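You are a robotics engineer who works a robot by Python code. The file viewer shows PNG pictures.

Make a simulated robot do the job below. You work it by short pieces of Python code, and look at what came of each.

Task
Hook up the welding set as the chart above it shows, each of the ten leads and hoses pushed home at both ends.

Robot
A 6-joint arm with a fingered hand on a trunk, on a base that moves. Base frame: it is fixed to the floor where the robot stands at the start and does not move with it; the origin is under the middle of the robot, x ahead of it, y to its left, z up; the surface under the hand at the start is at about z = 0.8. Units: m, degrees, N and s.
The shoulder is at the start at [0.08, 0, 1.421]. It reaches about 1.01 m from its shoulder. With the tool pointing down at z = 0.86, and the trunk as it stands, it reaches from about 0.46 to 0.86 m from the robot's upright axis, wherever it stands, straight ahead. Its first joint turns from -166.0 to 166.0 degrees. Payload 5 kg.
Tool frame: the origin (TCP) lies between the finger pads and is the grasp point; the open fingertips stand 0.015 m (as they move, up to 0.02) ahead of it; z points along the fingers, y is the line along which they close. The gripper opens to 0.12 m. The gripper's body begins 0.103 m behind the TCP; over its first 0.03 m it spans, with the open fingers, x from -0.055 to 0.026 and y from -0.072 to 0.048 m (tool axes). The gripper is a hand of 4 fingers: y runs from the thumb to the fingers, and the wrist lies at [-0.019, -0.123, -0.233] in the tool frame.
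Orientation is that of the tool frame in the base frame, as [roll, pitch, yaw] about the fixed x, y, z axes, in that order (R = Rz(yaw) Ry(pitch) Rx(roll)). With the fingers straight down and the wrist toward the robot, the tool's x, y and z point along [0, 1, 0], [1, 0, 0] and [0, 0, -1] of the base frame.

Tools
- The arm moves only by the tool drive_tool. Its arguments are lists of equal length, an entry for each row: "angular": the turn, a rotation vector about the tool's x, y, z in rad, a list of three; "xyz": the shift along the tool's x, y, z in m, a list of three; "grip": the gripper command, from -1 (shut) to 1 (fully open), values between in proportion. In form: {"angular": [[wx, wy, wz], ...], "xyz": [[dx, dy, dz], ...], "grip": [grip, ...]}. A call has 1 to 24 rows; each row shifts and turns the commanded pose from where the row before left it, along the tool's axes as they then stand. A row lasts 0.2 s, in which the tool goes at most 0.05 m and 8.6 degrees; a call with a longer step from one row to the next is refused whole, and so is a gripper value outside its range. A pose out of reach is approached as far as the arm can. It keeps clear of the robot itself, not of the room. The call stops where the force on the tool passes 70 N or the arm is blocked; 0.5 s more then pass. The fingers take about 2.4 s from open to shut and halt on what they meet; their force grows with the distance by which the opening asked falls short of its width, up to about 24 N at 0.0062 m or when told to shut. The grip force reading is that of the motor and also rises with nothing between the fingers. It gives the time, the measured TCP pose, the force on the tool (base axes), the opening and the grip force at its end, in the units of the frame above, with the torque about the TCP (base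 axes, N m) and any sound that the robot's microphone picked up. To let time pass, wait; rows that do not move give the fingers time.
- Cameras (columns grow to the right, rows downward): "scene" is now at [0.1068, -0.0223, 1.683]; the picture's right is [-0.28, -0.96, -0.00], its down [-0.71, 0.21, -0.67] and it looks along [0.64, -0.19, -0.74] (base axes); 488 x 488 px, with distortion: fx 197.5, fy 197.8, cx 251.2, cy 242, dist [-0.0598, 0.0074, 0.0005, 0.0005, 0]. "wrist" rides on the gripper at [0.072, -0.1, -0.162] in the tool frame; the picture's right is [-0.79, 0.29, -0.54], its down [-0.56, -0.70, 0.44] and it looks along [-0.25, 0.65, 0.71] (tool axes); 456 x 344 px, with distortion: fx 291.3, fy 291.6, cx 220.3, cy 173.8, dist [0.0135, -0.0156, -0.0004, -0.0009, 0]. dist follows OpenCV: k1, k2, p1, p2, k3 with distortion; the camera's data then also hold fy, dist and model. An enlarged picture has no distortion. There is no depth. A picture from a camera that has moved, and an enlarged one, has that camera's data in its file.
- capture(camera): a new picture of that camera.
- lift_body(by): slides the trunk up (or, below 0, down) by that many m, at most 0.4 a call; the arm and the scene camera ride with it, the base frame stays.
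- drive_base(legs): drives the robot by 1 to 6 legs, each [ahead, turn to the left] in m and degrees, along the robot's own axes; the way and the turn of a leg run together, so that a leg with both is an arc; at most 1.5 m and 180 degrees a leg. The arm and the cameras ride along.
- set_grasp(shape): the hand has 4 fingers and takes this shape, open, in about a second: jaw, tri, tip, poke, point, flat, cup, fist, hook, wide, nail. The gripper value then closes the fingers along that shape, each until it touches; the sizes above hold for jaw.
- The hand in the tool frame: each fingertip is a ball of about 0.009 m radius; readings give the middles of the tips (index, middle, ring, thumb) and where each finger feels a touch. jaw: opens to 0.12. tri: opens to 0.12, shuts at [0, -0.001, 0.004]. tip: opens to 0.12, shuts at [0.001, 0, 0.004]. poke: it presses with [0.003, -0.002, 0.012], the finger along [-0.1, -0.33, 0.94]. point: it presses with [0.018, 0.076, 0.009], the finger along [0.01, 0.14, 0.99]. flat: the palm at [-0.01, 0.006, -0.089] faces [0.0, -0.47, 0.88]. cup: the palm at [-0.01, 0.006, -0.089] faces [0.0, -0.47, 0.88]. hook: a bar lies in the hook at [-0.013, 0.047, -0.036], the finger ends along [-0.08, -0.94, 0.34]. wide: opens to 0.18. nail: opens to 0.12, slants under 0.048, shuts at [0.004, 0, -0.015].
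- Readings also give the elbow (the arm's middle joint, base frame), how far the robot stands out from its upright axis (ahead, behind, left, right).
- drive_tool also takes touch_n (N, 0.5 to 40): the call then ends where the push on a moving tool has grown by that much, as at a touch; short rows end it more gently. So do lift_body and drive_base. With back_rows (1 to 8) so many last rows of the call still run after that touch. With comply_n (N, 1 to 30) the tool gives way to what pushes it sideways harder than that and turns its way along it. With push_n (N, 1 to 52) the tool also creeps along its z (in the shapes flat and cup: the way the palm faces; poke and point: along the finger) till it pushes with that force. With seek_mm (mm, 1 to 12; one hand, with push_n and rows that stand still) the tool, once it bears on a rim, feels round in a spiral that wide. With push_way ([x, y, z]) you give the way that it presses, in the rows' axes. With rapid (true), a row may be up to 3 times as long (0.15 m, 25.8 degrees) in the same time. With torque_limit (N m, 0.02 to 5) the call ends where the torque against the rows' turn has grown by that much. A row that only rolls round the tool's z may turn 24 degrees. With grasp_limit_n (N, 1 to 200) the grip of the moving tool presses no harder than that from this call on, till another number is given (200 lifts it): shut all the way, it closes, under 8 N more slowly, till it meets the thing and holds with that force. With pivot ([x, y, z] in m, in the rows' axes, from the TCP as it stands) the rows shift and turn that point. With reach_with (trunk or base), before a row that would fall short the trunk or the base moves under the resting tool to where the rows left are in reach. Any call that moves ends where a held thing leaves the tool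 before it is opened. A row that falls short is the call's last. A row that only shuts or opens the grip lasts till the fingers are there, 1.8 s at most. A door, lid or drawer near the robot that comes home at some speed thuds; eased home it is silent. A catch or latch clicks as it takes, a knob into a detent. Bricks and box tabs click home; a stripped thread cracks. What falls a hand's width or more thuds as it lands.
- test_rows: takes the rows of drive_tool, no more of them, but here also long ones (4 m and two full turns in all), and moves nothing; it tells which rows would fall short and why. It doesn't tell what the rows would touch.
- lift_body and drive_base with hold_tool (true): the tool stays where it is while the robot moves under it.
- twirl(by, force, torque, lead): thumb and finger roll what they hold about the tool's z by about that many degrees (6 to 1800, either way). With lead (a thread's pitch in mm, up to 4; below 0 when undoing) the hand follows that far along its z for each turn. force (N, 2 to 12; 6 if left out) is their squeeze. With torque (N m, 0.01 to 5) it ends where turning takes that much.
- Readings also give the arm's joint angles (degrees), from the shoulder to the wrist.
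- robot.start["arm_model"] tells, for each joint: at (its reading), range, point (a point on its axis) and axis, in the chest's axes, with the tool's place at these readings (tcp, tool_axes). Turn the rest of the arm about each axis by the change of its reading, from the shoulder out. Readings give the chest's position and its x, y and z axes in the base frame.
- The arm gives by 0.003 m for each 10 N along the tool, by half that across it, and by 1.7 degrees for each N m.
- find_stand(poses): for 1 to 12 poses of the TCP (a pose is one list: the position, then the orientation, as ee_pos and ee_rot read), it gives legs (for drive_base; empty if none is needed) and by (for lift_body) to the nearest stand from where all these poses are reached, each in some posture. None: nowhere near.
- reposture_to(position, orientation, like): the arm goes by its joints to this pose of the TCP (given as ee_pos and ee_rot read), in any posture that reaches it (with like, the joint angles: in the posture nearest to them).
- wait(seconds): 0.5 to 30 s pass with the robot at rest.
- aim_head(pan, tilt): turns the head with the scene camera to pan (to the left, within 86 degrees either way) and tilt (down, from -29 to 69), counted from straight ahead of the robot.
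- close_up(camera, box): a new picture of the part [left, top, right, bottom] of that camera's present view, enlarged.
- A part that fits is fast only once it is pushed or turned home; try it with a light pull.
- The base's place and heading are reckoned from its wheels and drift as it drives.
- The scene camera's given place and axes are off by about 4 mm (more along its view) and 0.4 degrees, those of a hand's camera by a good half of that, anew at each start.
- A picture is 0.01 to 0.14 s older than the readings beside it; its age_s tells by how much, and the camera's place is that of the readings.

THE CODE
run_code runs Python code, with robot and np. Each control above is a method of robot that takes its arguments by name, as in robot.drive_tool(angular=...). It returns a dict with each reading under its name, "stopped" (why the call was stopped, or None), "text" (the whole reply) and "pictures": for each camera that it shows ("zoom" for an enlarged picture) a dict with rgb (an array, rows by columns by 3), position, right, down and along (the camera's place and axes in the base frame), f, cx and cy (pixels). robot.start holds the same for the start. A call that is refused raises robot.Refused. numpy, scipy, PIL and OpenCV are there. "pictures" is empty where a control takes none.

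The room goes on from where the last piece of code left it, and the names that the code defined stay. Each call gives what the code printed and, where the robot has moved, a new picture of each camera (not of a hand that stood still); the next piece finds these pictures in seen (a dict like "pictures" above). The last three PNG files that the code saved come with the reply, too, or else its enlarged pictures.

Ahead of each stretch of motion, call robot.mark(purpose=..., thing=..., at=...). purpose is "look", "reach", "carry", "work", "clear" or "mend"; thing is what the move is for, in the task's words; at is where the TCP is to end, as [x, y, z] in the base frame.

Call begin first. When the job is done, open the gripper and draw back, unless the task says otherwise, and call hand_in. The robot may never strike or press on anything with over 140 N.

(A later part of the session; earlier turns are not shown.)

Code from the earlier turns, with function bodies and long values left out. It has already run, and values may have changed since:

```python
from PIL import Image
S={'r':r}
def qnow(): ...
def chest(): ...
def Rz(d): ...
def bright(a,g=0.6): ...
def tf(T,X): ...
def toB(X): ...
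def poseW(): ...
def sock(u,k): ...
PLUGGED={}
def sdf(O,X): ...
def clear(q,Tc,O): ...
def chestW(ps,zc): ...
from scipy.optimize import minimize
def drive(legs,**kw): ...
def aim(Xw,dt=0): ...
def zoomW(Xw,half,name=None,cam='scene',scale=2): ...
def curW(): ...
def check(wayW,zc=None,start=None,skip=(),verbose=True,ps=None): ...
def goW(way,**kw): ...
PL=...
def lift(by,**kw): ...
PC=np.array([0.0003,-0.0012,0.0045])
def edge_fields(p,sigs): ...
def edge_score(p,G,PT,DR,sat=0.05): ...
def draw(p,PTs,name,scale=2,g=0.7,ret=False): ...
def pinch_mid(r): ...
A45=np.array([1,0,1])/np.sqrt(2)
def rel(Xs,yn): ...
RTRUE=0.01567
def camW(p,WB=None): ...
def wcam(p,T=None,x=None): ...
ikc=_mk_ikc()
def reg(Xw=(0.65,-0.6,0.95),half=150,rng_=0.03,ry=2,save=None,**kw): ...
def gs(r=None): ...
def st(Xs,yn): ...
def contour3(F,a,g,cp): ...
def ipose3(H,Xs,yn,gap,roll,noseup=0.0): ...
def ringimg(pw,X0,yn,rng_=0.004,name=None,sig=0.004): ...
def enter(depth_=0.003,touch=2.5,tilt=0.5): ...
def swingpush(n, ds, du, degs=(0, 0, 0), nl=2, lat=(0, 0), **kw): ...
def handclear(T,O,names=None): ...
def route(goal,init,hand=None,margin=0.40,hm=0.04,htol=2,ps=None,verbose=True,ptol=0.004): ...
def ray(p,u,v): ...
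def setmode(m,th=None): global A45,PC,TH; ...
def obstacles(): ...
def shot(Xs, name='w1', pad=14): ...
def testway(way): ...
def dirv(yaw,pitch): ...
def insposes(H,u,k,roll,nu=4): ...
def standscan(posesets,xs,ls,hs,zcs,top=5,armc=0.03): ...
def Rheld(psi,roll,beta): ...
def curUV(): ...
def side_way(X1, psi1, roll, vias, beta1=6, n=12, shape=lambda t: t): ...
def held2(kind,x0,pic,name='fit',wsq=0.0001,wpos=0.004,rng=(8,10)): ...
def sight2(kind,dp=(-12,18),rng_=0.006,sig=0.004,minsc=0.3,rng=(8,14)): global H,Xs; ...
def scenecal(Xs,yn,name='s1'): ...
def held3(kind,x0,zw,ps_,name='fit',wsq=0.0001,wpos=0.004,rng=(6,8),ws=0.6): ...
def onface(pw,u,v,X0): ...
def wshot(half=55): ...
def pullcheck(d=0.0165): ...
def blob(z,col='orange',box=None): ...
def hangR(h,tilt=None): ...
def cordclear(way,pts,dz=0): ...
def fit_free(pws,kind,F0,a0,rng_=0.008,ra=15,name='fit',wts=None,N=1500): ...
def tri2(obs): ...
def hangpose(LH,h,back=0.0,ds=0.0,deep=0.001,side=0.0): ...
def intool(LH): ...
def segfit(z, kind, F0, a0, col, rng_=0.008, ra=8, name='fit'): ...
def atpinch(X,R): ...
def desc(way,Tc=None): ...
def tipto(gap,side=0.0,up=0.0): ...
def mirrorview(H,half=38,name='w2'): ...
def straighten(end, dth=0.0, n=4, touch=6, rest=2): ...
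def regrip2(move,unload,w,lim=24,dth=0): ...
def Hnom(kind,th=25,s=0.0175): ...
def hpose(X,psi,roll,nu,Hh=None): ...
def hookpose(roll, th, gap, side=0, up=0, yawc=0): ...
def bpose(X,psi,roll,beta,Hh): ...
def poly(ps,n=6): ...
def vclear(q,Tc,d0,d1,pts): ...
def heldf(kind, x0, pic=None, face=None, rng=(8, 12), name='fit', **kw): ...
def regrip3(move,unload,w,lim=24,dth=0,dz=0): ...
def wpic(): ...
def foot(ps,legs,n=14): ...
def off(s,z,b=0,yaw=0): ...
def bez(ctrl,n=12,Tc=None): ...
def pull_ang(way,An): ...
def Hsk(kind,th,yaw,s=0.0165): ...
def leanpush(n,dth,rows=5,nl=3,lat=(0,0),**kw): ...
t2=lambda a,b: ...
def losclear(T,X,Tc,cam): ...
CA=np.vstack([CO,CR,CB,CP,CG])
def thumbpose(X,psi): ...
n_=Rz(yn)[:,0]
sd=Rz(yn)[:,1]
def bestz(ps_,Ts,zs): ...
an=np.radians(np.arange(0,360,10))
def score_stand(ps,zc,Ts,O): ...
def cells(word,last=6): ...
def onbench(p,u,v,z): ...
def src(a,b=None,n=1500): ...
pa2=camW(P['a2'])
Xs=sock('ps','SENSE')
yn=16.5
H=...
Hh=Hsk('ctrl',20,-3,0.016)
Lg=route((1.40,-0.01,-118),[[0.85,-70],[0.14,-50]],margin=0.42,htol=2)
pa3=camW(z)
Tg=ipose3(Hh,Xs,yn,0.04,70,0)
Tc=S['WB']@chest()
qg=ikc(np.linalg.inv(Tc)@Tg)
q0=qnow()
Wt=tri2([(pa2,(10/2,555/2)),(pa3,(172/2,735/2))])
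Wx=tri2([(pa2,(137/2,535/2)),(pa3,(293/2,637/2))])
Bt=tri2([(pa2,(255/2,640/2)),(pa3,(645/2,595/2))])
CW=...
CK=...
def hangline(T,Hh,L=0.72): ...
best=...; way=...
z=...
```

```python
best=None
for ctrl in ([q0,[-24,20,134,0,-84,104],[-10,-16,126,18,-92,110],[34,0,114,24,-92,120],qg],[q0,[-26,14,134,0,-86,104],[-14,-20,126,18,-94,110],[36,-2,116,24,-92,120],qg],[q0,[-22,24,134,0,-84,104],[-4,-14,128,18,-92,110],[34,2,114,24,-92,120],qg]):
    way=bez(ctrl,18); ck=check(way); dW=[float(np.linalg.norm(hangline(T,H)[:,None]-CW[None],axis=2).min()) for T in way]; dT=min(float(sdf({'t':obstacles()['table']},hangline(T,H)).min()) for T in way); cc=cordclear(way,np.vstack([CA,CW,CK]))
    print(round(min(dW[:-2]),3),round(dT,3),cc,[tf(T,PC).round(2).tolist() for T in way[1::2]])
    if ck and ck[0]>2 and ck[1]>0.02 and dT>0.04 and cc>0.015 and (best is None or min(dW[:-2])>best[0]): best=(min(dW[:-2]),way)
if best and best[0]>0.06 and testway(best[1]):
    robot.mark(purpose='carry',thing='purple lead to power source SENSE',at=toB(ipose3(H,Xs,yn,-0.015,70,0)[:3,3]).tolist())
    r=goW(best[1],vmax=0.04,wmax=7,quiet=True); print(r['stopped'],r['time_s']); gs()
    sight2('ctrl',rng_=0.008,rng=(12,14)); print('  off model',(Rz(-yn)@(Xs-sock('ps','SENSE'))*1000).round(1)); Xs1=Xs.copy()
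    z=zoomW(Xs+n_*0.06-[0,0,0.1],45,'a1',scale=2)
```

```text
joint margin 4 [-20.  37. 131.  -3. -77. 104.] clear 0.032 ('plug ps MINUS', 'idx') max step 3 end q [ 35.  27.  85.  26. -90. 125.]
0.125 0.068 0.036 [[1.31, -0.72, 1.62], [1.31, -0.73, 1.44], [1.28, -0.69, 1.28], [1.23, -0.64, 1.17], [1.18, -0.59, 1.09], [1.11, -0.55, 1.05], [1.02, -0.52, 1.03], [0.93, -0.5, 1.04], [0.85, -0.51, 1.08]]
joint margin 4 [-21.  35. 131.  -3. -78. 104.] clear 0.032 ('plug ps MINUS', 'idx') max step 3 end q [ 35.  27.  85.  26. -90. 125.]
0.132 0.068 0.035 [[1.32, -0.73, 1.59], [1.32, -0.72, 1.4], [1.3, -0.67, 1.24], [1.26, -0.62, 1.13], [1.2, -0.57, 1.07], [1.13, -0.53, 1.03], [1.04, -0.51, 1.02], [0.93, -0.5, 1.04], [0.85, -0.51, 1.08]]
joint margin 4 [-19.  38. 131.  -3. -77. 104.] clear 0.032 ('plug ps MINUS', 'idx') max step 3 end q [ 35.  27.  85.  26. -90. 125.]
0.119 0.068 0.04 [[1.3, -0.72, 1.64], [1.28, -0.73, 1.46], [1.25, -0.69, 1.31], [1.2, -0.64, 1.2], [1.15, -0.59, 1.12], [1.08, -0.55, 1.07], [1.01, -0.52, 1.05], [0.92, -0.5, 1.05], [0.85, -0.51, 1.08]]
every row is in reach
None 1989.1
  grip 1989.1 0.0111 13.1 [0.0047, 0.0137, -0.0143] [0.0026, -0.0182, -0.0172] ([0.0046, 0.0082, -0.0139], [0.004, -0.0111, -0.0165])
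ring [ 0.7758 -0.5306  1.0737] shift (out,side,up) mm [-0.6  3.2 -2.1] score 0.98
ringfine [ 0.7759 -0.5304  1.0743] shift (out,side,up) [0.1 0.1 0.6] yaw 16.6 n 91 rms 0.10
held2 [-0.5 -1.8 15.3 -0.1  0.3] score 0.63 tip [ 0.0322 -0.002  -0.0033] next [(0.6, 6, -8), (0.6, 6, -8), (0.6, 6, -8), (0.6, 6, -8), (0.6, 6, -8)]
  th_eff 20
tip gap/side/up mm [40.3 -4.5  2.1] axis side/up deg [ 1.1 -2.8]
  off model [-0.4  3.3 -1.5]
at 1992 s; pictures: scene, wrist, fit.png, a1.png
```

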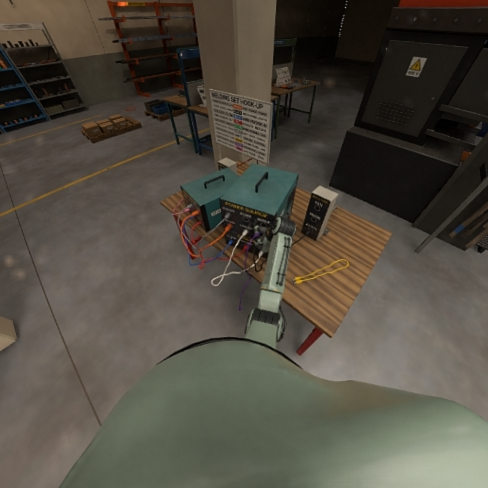

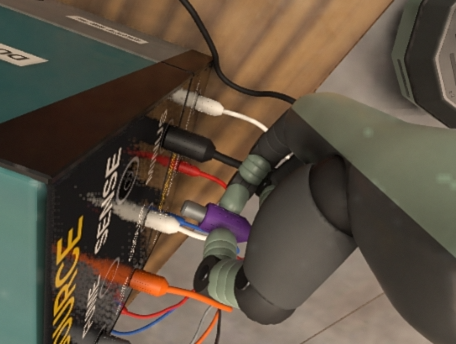

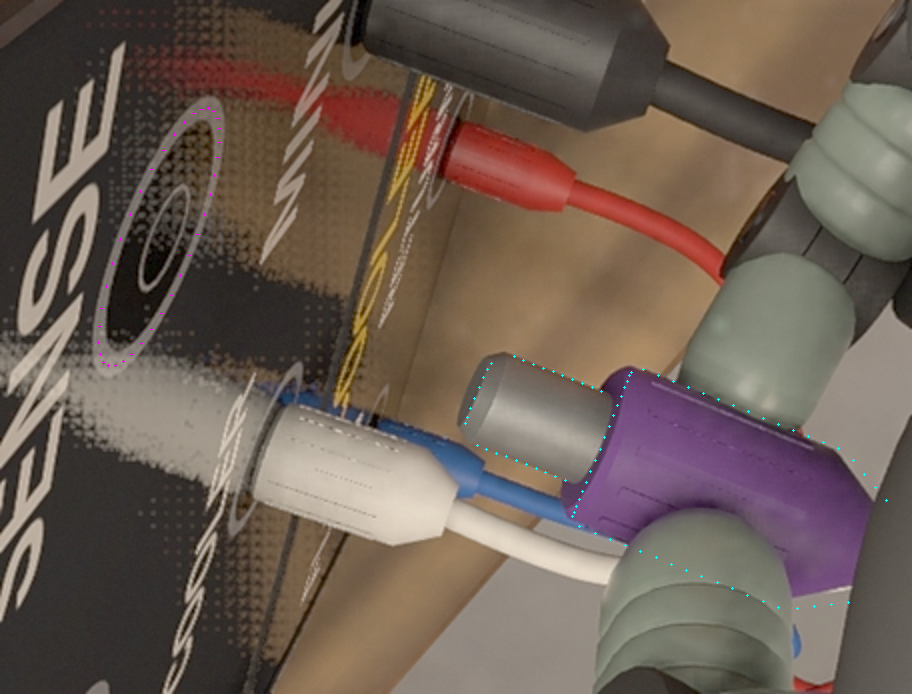

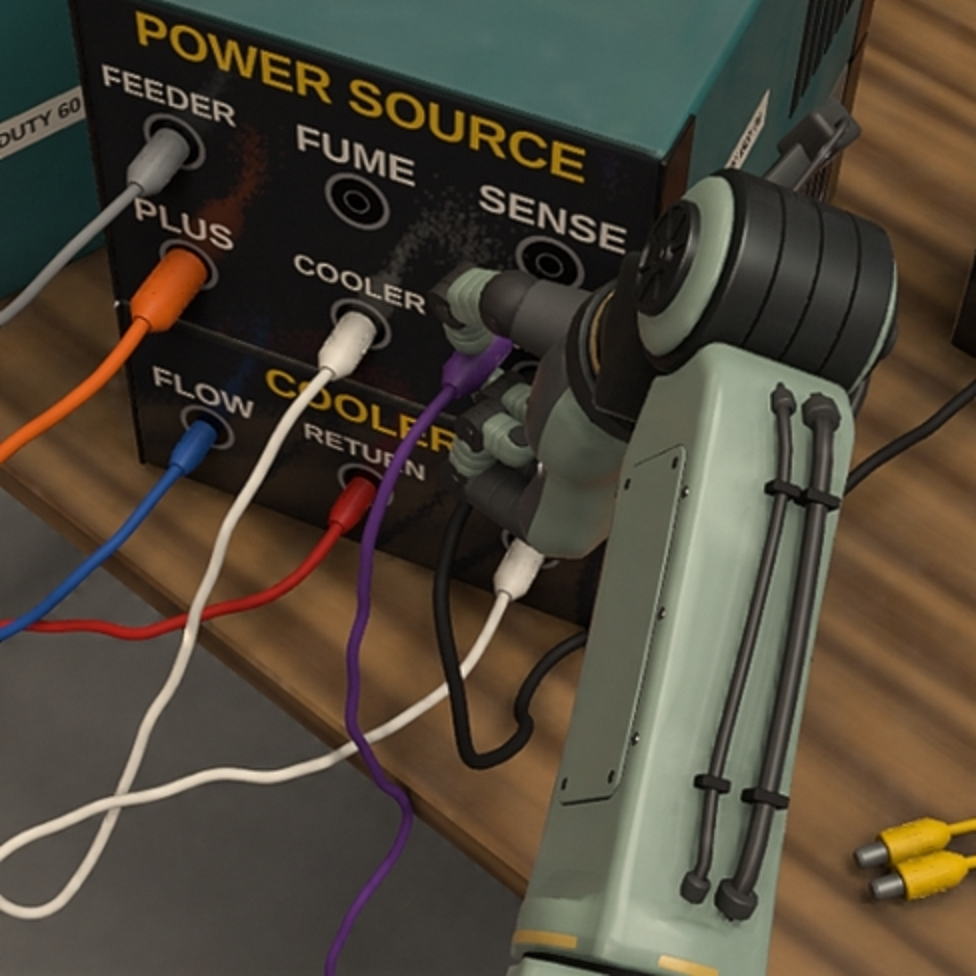

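```python
def held3(kind,x0,name='fit',rng=(10,14),hw=0.4,wsq=0.00003):
    # joint fit of the held plug in a wrist zoom and a head zoom (head view with a free 2-D offset)
    Tw=curW(); mid=pinch_mid(S['r']); g=PL[kind]; z=zoomW(tf(Tw,mid+A45*0.012),55,cam='wrist'); p=wcam(z,np.eye(4))
    ft=np.array(S['r']['fingertips']); ln=ft[0]-ft[3]; ln/=np.linalg.norm(ln)
    c,s=np.cos(np.radians(TH)),np.sin(np.radians(TH)); A0=np.array([c,0,s]); Y=np.array([0,1.,0]); U=np.array([s,0,-c])
    def pose(x):
        ph=np.radians(x[4]); a=A0*np.cos(ph)+U*np.sin(ph); u_=U*np.cos(ph)-A0*np.sin(ph); a=a+Y*np.tan(np.radians(x[3])); a/=np.linalg.norm(a)
        return mid+(Y*x[0]+u_*x[1]+a*x[2])/1000,a
    k=p['f']/np.linalg.norm(p['position']-mid); GS=edge_fields(p,[max(1,k*0.0006),max(0.8,k*0.0002)])
    def cost(x,lv):
        F,a=pose(x); PT,DR,W_=contour3(F,a,g,p['position'])
        return -(edge_score(p,GS[lv],PT,DR,0.04)*W_).sum()/W_.sum()+0.002*(x[0]**2+x[1]**2)+wsq*(np.degrees(a@ln)-2.5)**2
    out=[]; rs=np.random.default_rng(2)
    for ph in x0[4]+np.linspace(-1,1,7)*rng[1]:
        X0=np.c_[rs.normal(0,1.5,(300,2)),rs.normal(x0[2],1.2,300),x0[3]+rs.uniform(-1,1,300)*rng[0],ph+rs.uniform(-2,2,300)]
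        for x in X0[np.argsort([cost(x,0) for x in X0])[:2]]:
            for lv,st_ in ((0,0.7),(1,0.4),(1,0.3)):
                r=minimize(cost,x,args=(lv,),method='Nelder-Mead',options=dict(initial_simplex=np.vstack([x,x+np.diag([.7,.7,1,2,3])*st_]),xatol=.04,fatol=3e-4,maxfev=300)); x=r.x
            out.append((r.fun,x))
    out.sort(key=lambda t:t[0]); f,x=out[0]; F,a=pose(x); print('held3',x.round(1),'score %.2f'%-f,'tip',F+a*g['pin'],'next',[(float(round(-o[0],2)),round(o[1][3]),round(o[1][4])) for o in out[1:8]])
    if name: draw(p,[contour3(F,a,g,p['position'])[0]],name,g=0.6)
    return dict(F=F,a=a,x=x,tip=F+a*g['pin'],kind=kind,mid=mid)
def headview(kind,name='hz',half=20):
    Tw=curW(); p=camW(zoomW(Xs+n_*0.02,half)); ring_=Xs+np.outer(np.cos(an),sd)*RTRUE+np.outer(np.sin(an),[0,0,RTRUE])
    draw(p,[contour3(tf(Tw,H['F']),Tw[:3,:3]@H['a'],PL[kind],p['position'])[0],ring_],name,g=0.6)
H=held3('ctrl',np.array([0,0,16,-5,6.]),rng=(10,15)); rel(Xs,yn); headview('ctrl')
```

```text
held3 [-0.1 -2.3 16.  -5.  10.3] score 0.75 tip [ 0.0344 -0.0042 -0.0077] next [(0.75, -5, 10), (0.75, -5, 10), (0.75, -5, 10), (0.75, -5, 10), (0.75, -5, 10), (0.71, -6, 12), (0.7, -7, 14)]
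tip gap/side/up mm [39.7 -0.7  5.5] axis side/up deg [8.8 5.4]
at 1996 s; pictures: fit.png, hz.png
```

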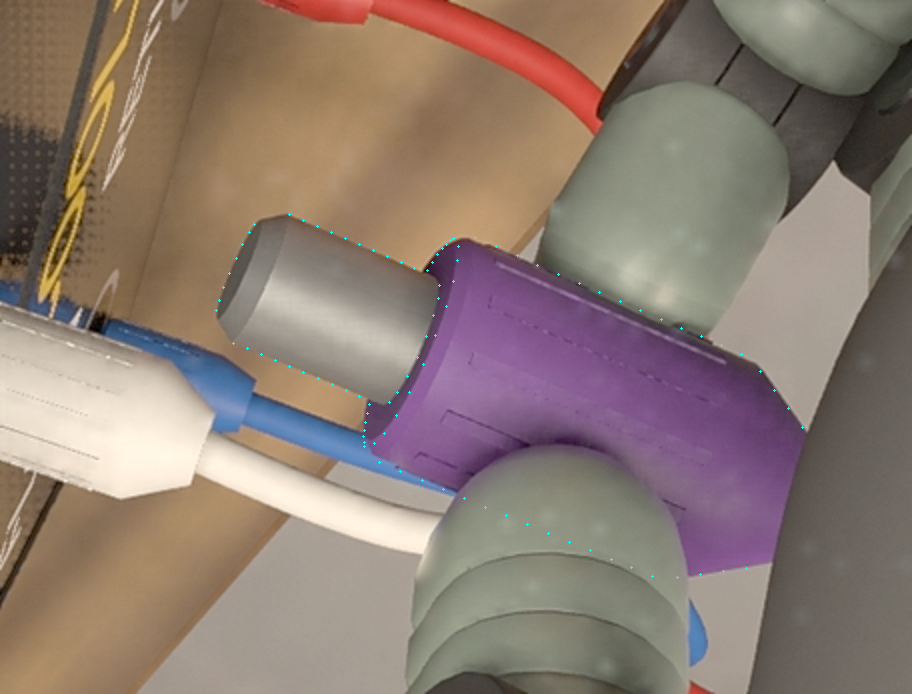

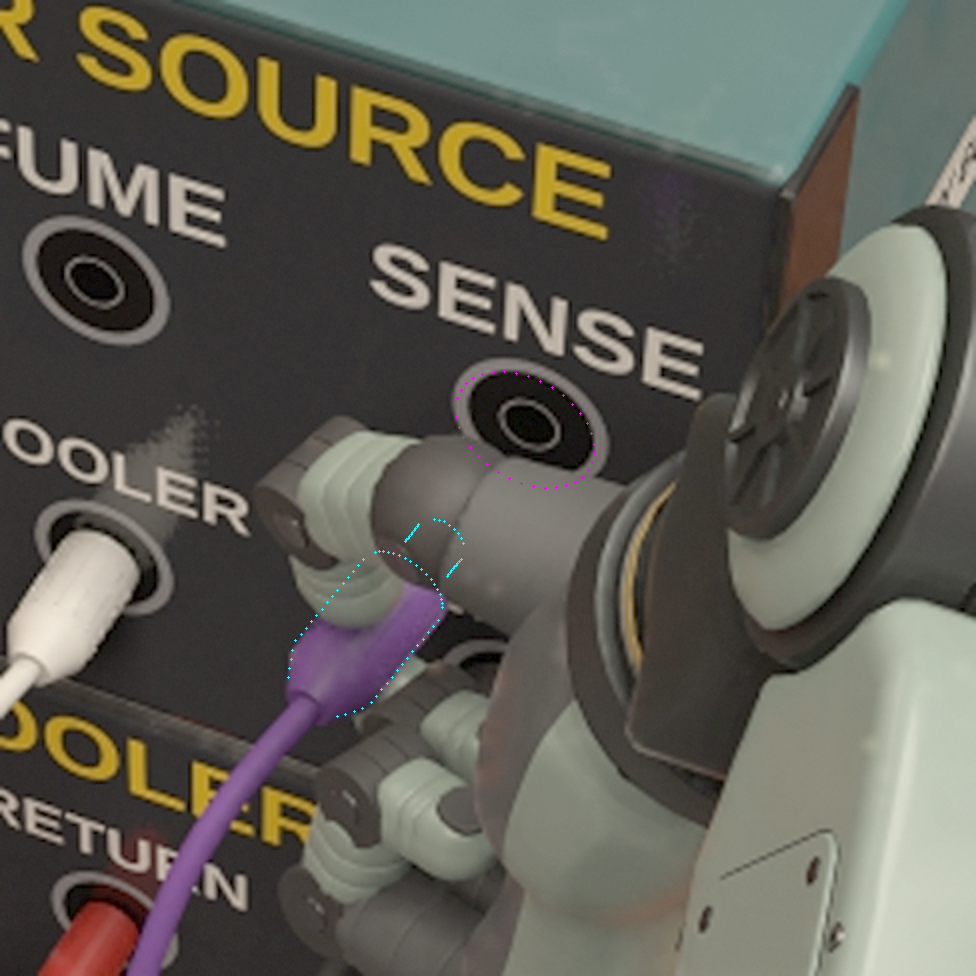

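```python
for nu in (0,4): print(nu,[handclear(ipose3(H,Xs,yn,g,70,nu),obstacles()) for g in (0,-0.015)])
T=ipose3(H,Xs,yn,0.006,70,3); ck=check([T])
if ck and ck[0]>3 and ck[1]>0.004:
    r=goW([T],vmax=0.012,wmax=4,quiet=True,nmin=3); print(r['stopped']); gs()
    z=shot(Xs); X,sc=ringimg(camW(z),Xs,yn,0.003,sig=0.003)
    H=held3('ctrl',H['x'],rng=(6,8)); rel(Xs,yn); headview('ctrl'); Image.fromarray(bright(z['rgb'],0.6)).resize((912,688),Image.BICUBIC).save('z.png')
```

```text
0 [{'ps': 0.017, 'plug ps MINUS': 0.026}, {'ps': 0.002, 'plug ps MINUS': 0.026}]
4 [{'ps': 0.021, 'plug ps MINUS': 0.024}, {'ps': 0.006, 'plug ps MINUS': 0.024}]
joint margin 23 [ 37.  36.  70.  29. -92. 117.] clear 0.025 ('plug ps MINUS', 'idx') max step 8 end q [ 37.  36.  70.  29. -92. 117.]
None
  grip 1997.3 0.0128 13.1 [0.0051, 0.0133, -0.0143] [0.0026, -0.0182, -0.0172] ([0.0033, 0.0076, -0.0125], [0.0046, -0.0109, -0.0172])
ring [ 0.7733 -0.5316  1.0743] shift (out,side,up) mm [-2.9 -0.3  0.1] score 0.01
held3 [ 0.2 -1.8 16.4 -4.8 10.1] score 0.79 tip [ 0.0344 -0.0041 -0.0077] next [(0.79, -5, 10), (0.79, -5, 10), (0.79, -5, 10), (0.79, -5, 10), (0.79, -5, 10), (0.79, -5, 10), (0.79, -5, 10)]
tip gap/side/up mm [ 5.5  2.5 -0.7] axis side/up deg [3.  0.8]
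at 1997 s; pictures: scene, wrist, fit.png, hz.png, z.png
```

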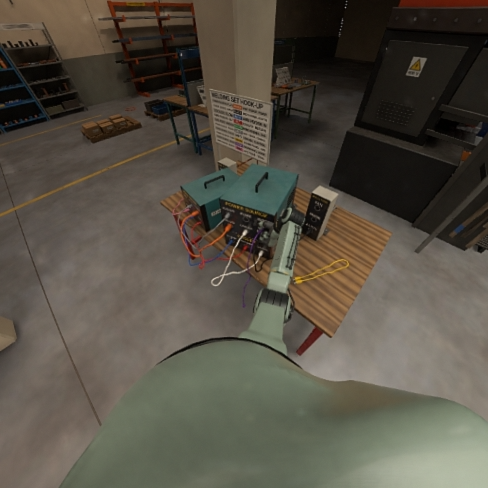

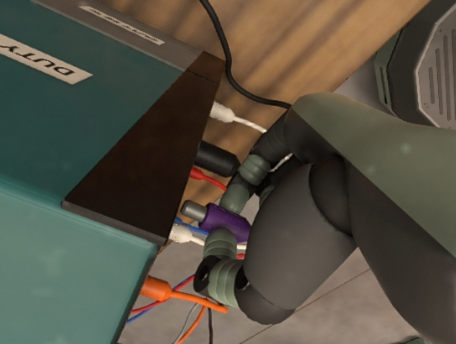

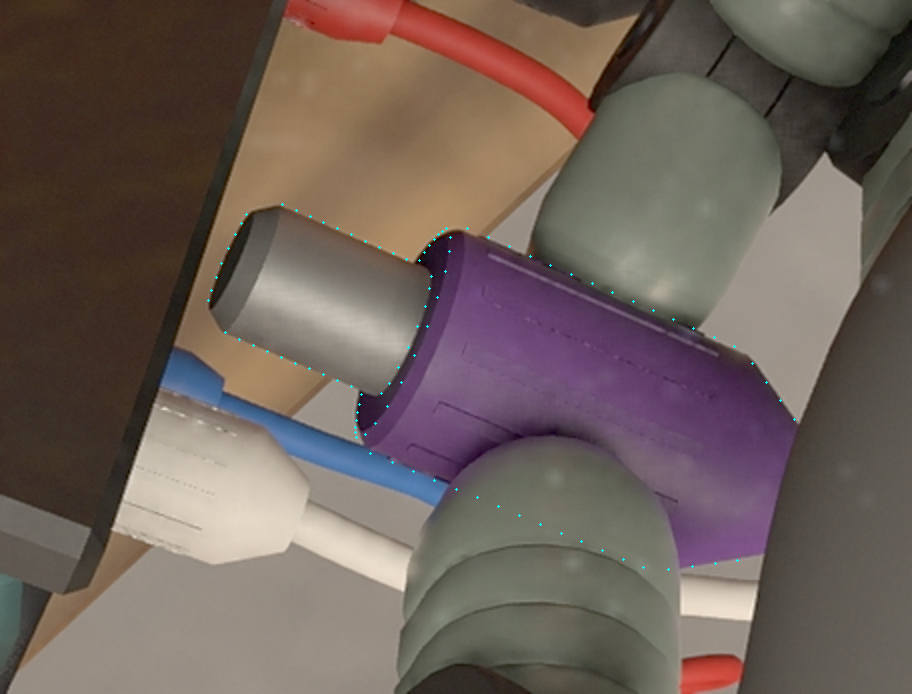

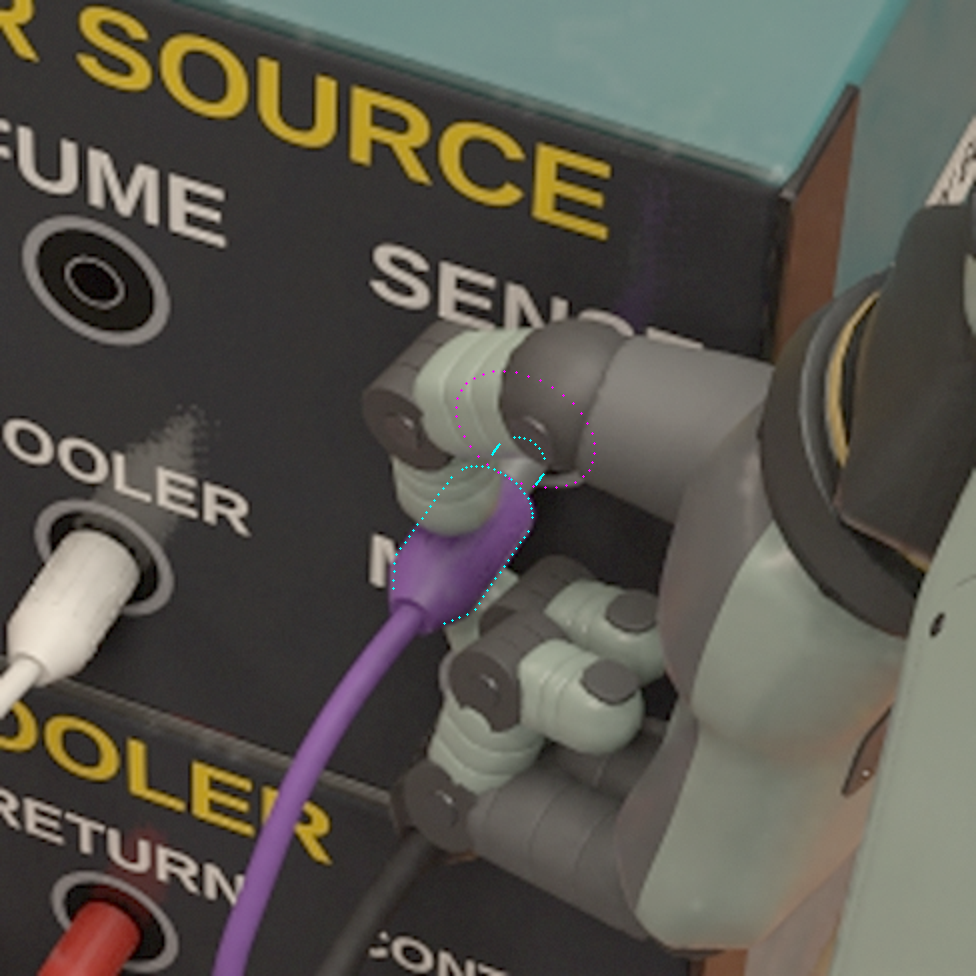

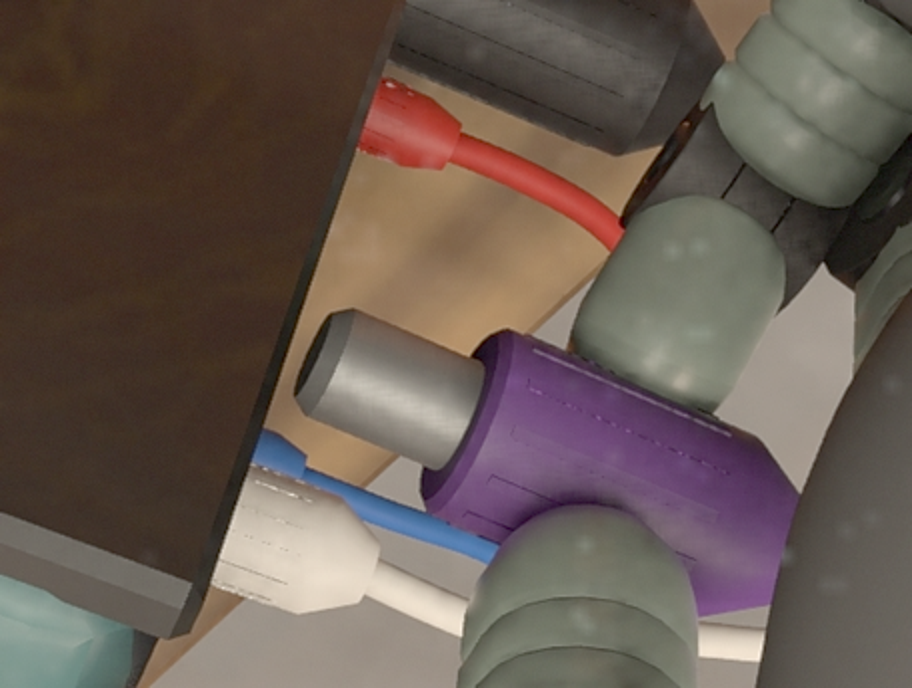

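```python
Xs=Xs+sd*0.0004+[0,0,0.0008]
robot.mark(purpose='work',thing='purple plug into power source SENSE',at=toB(ipose3(H,Xs,yn,-0.015,70,3)[:3,3]).tolist())
r=enter(0.005,touch=2.5); gs(); H=held3('ctrl',H['x'],rng=(6,8)); rel(Xs,yn); headview('ctrl')
```

```text
enter: None 1998.7
  F(out,side,up) [ 0.5 -0.3 -2. ] M [-0.005  0.117 -0.002] pinch [29.  -0.8 -0.8] camgap -0.015 heard None
  grip 1998.7 0.0128 13.6 [0.0051, 0.0133, -0.0143] [0.0035, -0.0177, -0.017] ([0.003, 0.0079, -0.0135], [0.0041, -0.0117, -0.0167])
held3 [-0.3 -0.9 14.5 -0.1  2.6] score 0.38 tip [ 0.0315 -0.0023 -0.0054] next [(0.38, 0, 3), (0.38, 0, 3), (0.38, 0, 3), (0.35, -6, 13), (0.35, -6, 13), (0.35, -6, 13), (0.35, -7, 13)]
tip gap/side/up mm [ 0.1 -0.8 -4.1] axis side/up deg [-2.5 -6.4]
at 2000 s; pictures: scene, wrist, fit.png, hz.png
```

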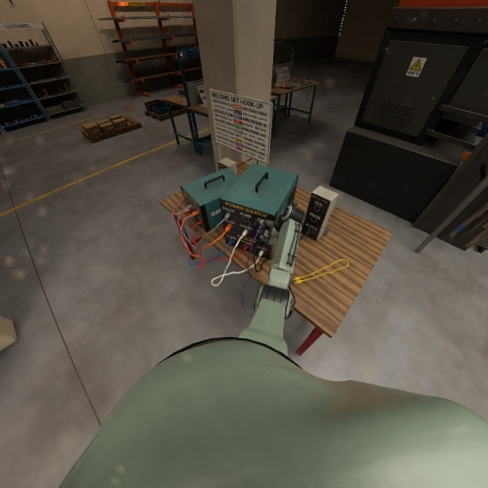

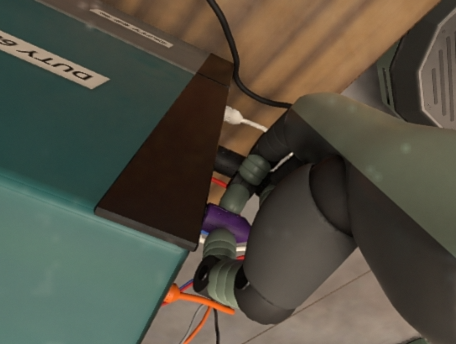

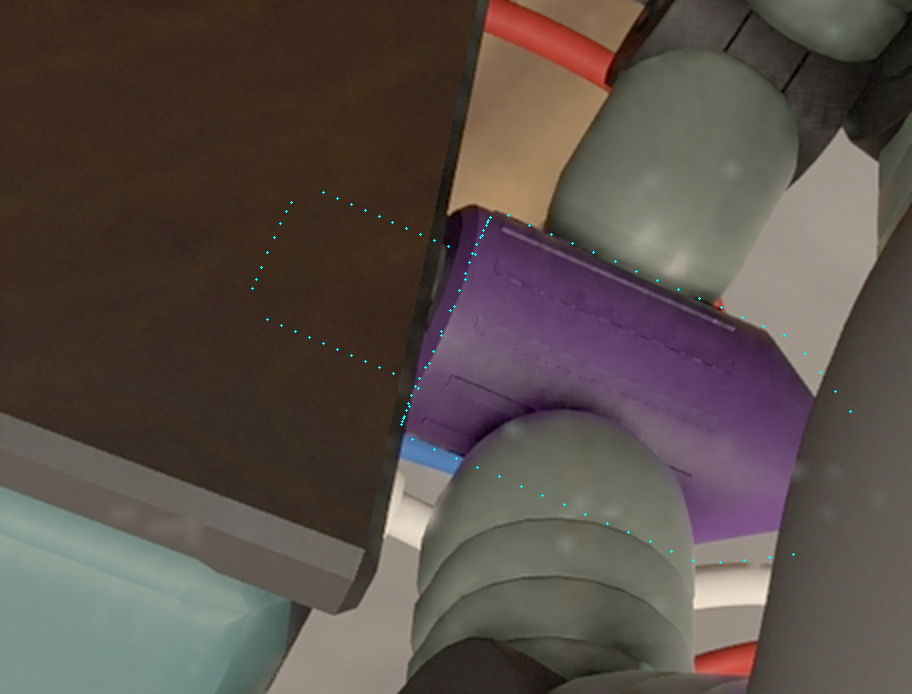

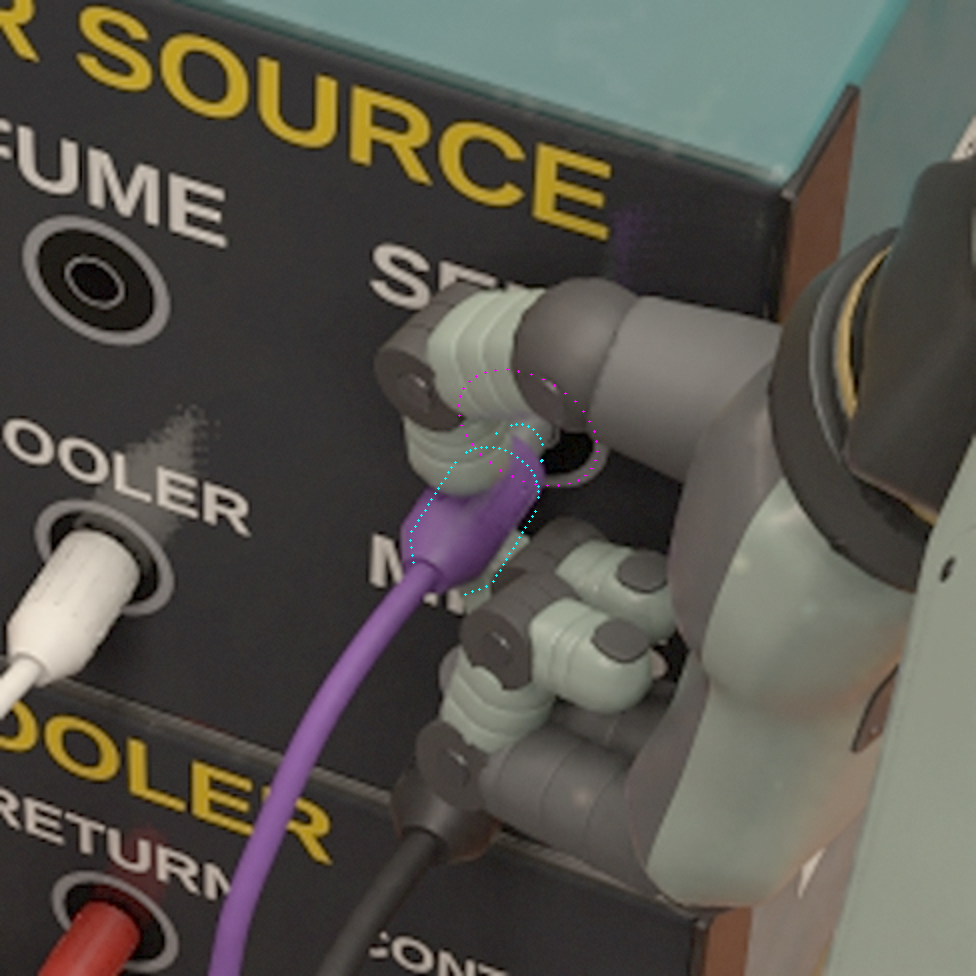

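```python
def Hfrom(kind,x):
    x=np.array(x,float); mid=pinch_mid(S['r']); c,s=np.cos(np.radians(TH)),np.sin(np.radians(TH)); A0=np.array([c,0,s]); Y=np.array([0,1.,0]); U=np.array([s,0,-c])
    ph=np.radians(x[4]); a=A0*np.cos(ph)+U*np.sin(ph); u_=U*np.cos(ph)-A0*np.sin(ph); a=a+Y*np.tan(np.radians(x[3])); a/=np.linalg.norm(a); F=mid+(Y*x[0]+u_*x[1]+a*x[2])/1000
    return dict(F=F,a=a,x=x,tip=F+a*PL[kind]['pin'],kind=kind,mid=mid)
H=Hfrom('ctrl',[0.2,-1.8,16.4,-4.8,10.1]); rel(Xs,yn)
r=swingpush(9,2,0,degs=(0,0,2,-2,0),lat=(0.3,-0.3)); gs(); print(handclear(curW(),obstacles())); rel(Xs,yn); headview('ctrl')
```

```text
tip gap/side/up mm [-2.   1.4 -1.2] axis side/up deg [2.9 0.7]
   None 2001.4
  F(out,side,up) [ 2.9 -0.3 -2.2] M [-0.019  0.097 -0.001] pinch [23.   0.5 -0.3] camgap -0.025 heard None
  grip 2001.4 0.0128 12.9 [0.0051, 0.0133, -0.0143] [0.0034, -0.0191, -0.0169] ([0.0033, 0.007, -0.0131], [0.0035, -0.0116, -0.0167])
{'ps': 0.01, 'plug ps MINUS': 0.024}
tip gap/side/up mm [-8.5 -0.3 -1. ] axis side/up deg [0.8 0.9]
at 2002 s; pictures: scene, wrist, hz.png
```

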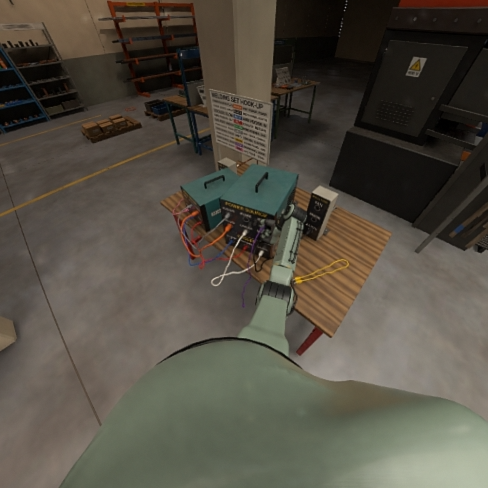

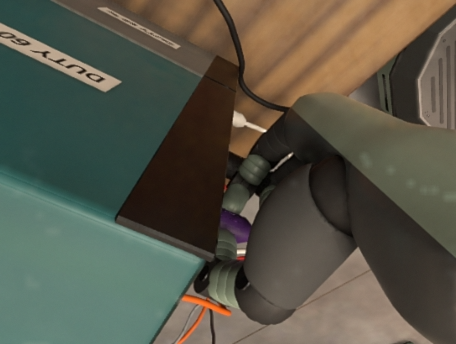

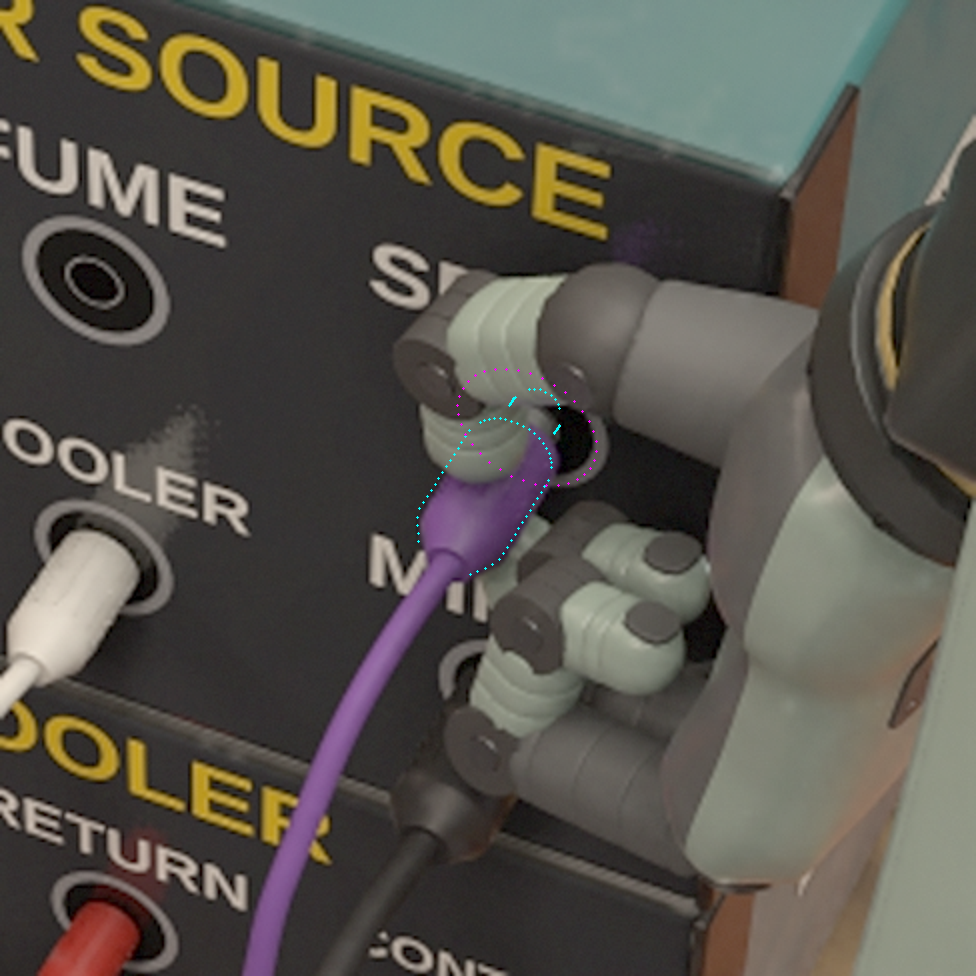

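```python
r=robot.drive_tool(angular=[[0,0,0]]*2,xyz=[[0,0,0]]*2,grip=[-1]*2,grasp_limit_n=24); S['r']=r; gs(); st(Xs,yn)
if r['fingertips'][0][0]<0.01:
    r=swingpush(20,0,1,degs=(0,0,2,-2,-2,2,0)); gs()
print(handclear(curW(),obstacles())); headview('ctrl')
```

```text
grip 2003.2 0.0116 24.0 [0.0051, 0.0133, -0.0143] [0.0027, -0.0178, -0.0175] ([0.0031, 0.0078, -0.0131], [0.0046, -0.0121, -0.0168])
  F(out,side,up) [ 2.3 -0.  -1.1] M [-0.022  0.058  0.008] pinch [21.9  0.9  0.3] camgap -0.026 heard None
   None 2004.9
  F(out,side,up) [12.3 -0.2 -0.4] M [-0.002  0.015 -0.024] pinch [15.3  1.7 -0.9] camgap -0.036 heard snap
  grip 2004.9 0.0117 24.3 [0.0051, 0.0133, -0.0143] [0.003, -0.017, -0.0158] ([0.0032, 0.0085, -0.0142], [0.0021, -0.0101, -0.0172])
{'ps': 0.0, 'plug ps MINUS': 0.025}
at 2005 s; pictures: scene, wrist, hz.png
```

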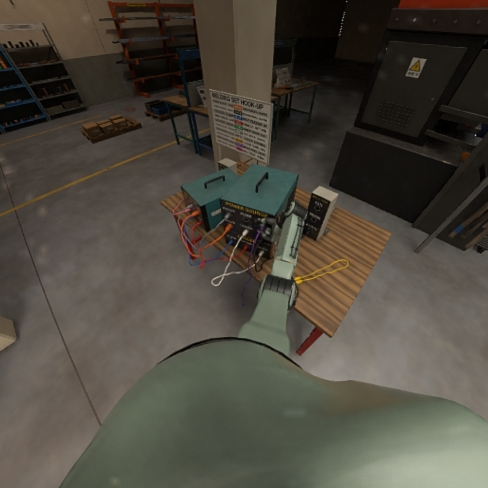

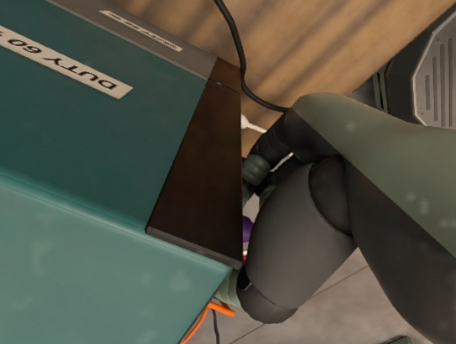

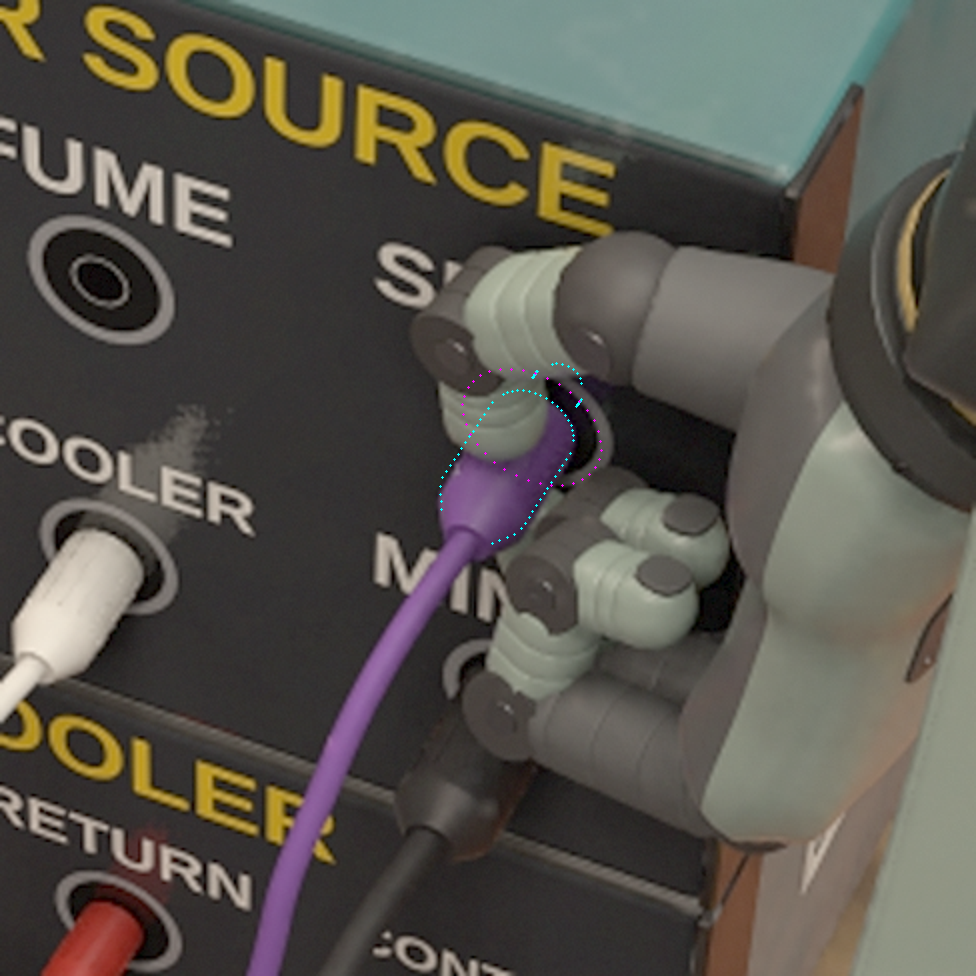

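```python
pullcheck(0.0105); st(Xs,yn); gs()
z=zoomW((0.95,-0.47,0.55),45,'a2',scale=2); pa=camW(z); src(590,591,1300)
```

```text
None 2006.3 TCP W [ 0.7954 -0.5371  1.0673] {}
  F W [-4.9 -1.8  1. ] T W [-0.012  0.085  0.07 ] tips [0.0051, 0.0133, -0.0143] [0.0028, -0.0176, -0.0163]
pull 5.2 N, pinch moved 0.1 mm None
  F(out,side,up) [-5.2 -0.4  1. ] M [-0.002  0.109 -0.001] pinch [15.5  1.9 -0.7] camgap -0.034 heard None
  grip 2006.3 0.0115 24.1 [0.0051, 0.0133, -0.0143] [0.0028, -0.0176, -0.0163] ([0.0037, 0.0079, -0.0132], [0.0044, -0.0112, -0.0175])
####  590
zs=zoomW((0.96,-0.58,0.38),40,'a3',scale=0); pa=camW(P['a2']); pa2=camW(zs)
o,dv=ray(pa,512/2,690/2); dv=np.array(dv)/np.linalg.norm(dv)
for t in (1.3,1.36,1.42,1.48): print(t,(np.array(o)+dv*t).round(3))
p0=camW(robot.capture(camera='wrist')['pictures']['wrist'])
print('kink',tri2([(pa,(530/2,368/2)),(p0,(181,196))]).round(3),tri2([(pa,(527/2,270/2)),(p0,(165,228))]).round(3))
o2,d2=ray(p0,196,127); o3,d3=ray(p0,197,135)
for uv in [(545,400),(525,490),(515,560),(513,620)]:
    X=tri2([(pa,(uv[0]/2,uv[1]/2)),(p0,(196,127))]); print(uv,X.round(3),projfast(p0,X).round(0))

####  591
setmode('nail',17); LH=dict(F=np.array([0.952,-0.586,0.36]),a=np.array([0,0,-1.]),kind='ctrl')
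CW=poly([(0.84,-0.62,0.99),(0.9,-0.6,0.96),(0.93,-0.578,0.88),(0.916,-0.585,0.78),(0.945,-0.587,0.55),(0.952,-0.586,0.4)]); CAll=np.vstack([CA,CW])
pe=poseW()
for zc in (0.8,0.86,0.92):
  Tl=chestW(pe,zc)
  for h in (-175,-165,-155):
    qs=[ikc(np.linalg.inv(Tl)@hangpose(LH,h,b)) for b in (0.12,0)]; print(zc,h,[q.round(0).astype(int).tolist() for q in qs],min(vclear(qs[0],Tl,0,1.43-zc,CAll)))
at 2007 s; pictures: scene, wrist, a2.png
```

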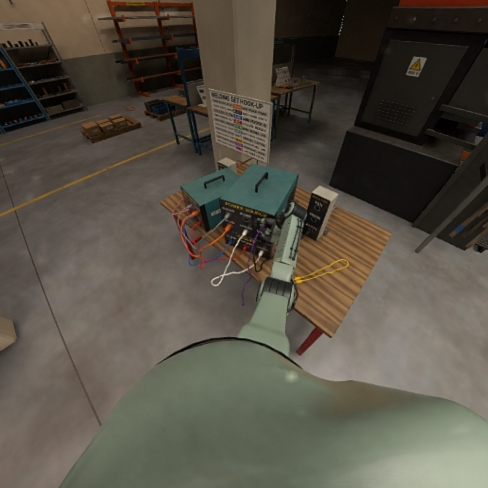

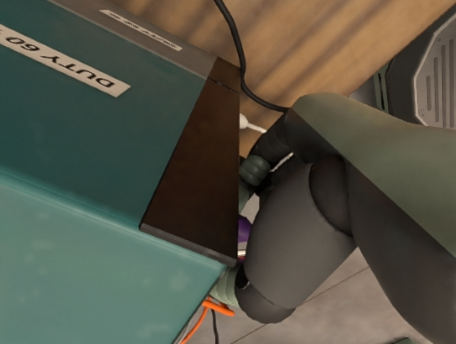

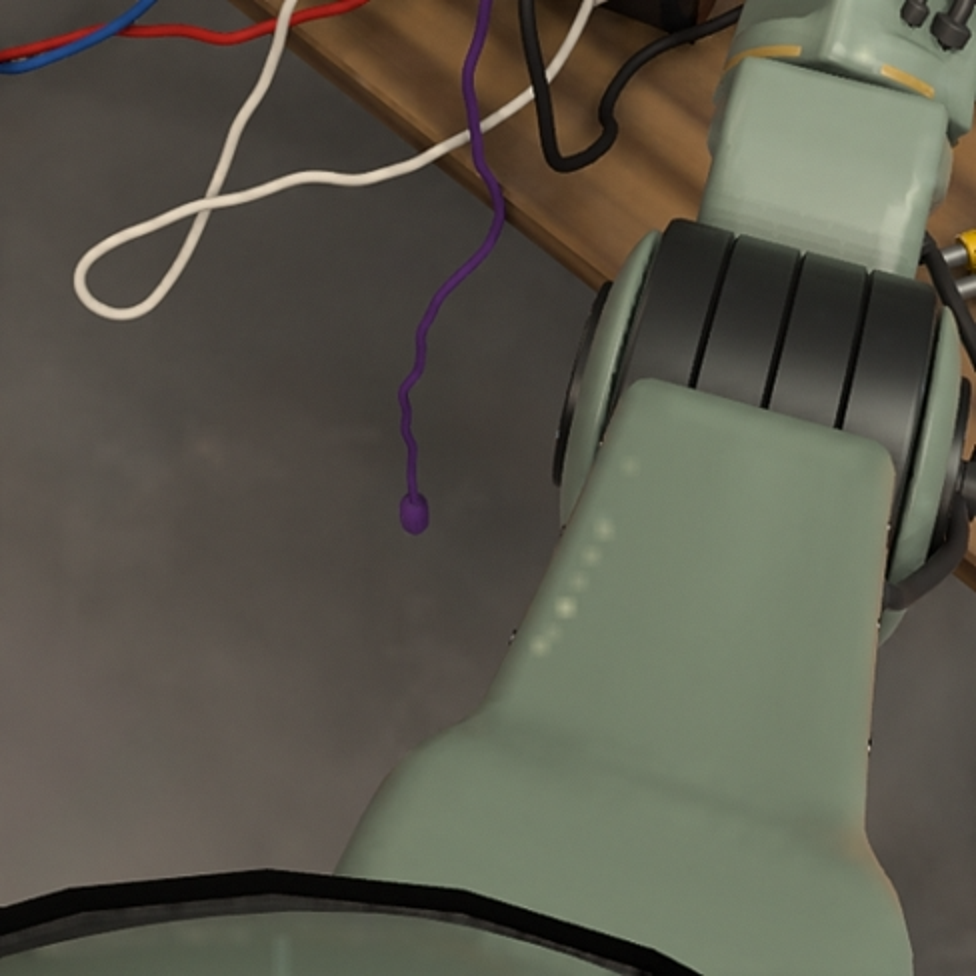

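```python
PLUGGED['ps SENSE']=(Xs.copy(),yn); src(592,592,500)
o,dv=ray(pa,414/2,515/2); Xh=onbench(pa,414/2,515/2,0.455); print([onbench(pa,414/2,515/2,z_).round(3) for z_ in (0.4,0.455,0.5)])
setmode('nail',17); LH=dict(F=Xh-[0,0,0.016],a=np.array([0,0,-1.]),kind='ctrl')
CU=poly([(0.82,-0.518,1.075),(0.88,-0.5,1.04),(0.92,-0.49,0.95),(0.93,-0.47,0.82),(Xh[0],Xh[1],0.65),Xh+[0,0,0.03]]); CAll=np.vstack([CA,CW,CK,CU]); pe=poseW(); z0=S['r']['chest position'][2]
for zc in (0.86,0.92):
  Tl=chestW(pe,zc)
  for h in (-180,-170,-160):
    qs=[ikc(np.linalg.inv(Tl)@hangpose(LH,h,b)) for b in (0.11,0)]; print(zc,h,[q.round(0).astype(int).tolist() for q in qs],vclear(qs[0],Tl,0,z0-zc,CAll),min(round(float(clear(qs[0],chestW(pe,z_),obstacles())[0]),3) for z_ in np.linspace(zc,z0,14)))
```

```text
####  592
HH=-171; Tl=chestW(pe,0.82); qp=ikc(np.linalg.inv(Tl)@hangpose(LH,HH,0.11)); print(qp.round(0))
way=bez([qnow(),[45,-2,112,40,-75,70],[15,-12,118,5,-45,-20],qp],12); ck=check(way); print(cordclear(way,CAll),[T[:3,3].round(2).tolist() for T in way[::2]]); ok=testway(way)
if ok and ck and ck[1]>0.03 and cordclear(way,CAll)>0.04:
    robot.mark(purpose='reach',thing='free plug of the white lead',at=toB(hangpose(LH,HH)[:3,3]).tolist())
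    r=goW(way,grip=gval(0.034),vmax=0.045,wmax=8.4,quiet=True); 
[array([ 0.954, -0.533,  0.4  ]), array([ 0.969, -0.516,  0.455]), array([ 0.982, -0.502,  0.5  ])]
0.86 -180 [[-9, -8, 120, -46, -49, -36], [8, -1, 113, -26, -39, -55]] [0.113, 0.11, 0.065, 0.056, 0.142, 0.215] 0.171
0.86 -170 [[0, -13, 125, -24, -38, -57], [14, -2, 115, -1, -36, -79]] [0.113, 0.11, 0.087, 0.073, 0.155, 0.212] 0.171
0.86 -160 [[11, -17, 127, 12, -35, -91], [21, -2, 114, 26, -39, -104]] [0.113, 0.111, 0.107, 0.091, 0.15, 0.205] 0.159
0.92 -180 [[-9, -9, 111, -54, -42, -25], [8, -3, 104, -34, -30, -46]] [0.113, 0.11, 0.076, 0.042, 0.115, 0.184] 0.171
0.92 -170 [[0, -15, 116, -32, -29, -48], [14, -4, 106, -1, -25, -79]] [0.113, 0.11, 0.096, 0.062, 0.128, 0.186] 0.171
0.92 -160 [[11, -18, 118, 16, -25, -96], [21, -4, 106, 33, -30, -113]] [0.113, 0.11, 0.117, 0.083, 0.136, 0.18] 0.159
at 2007 s; pictures: none, as the robot has not moved
```

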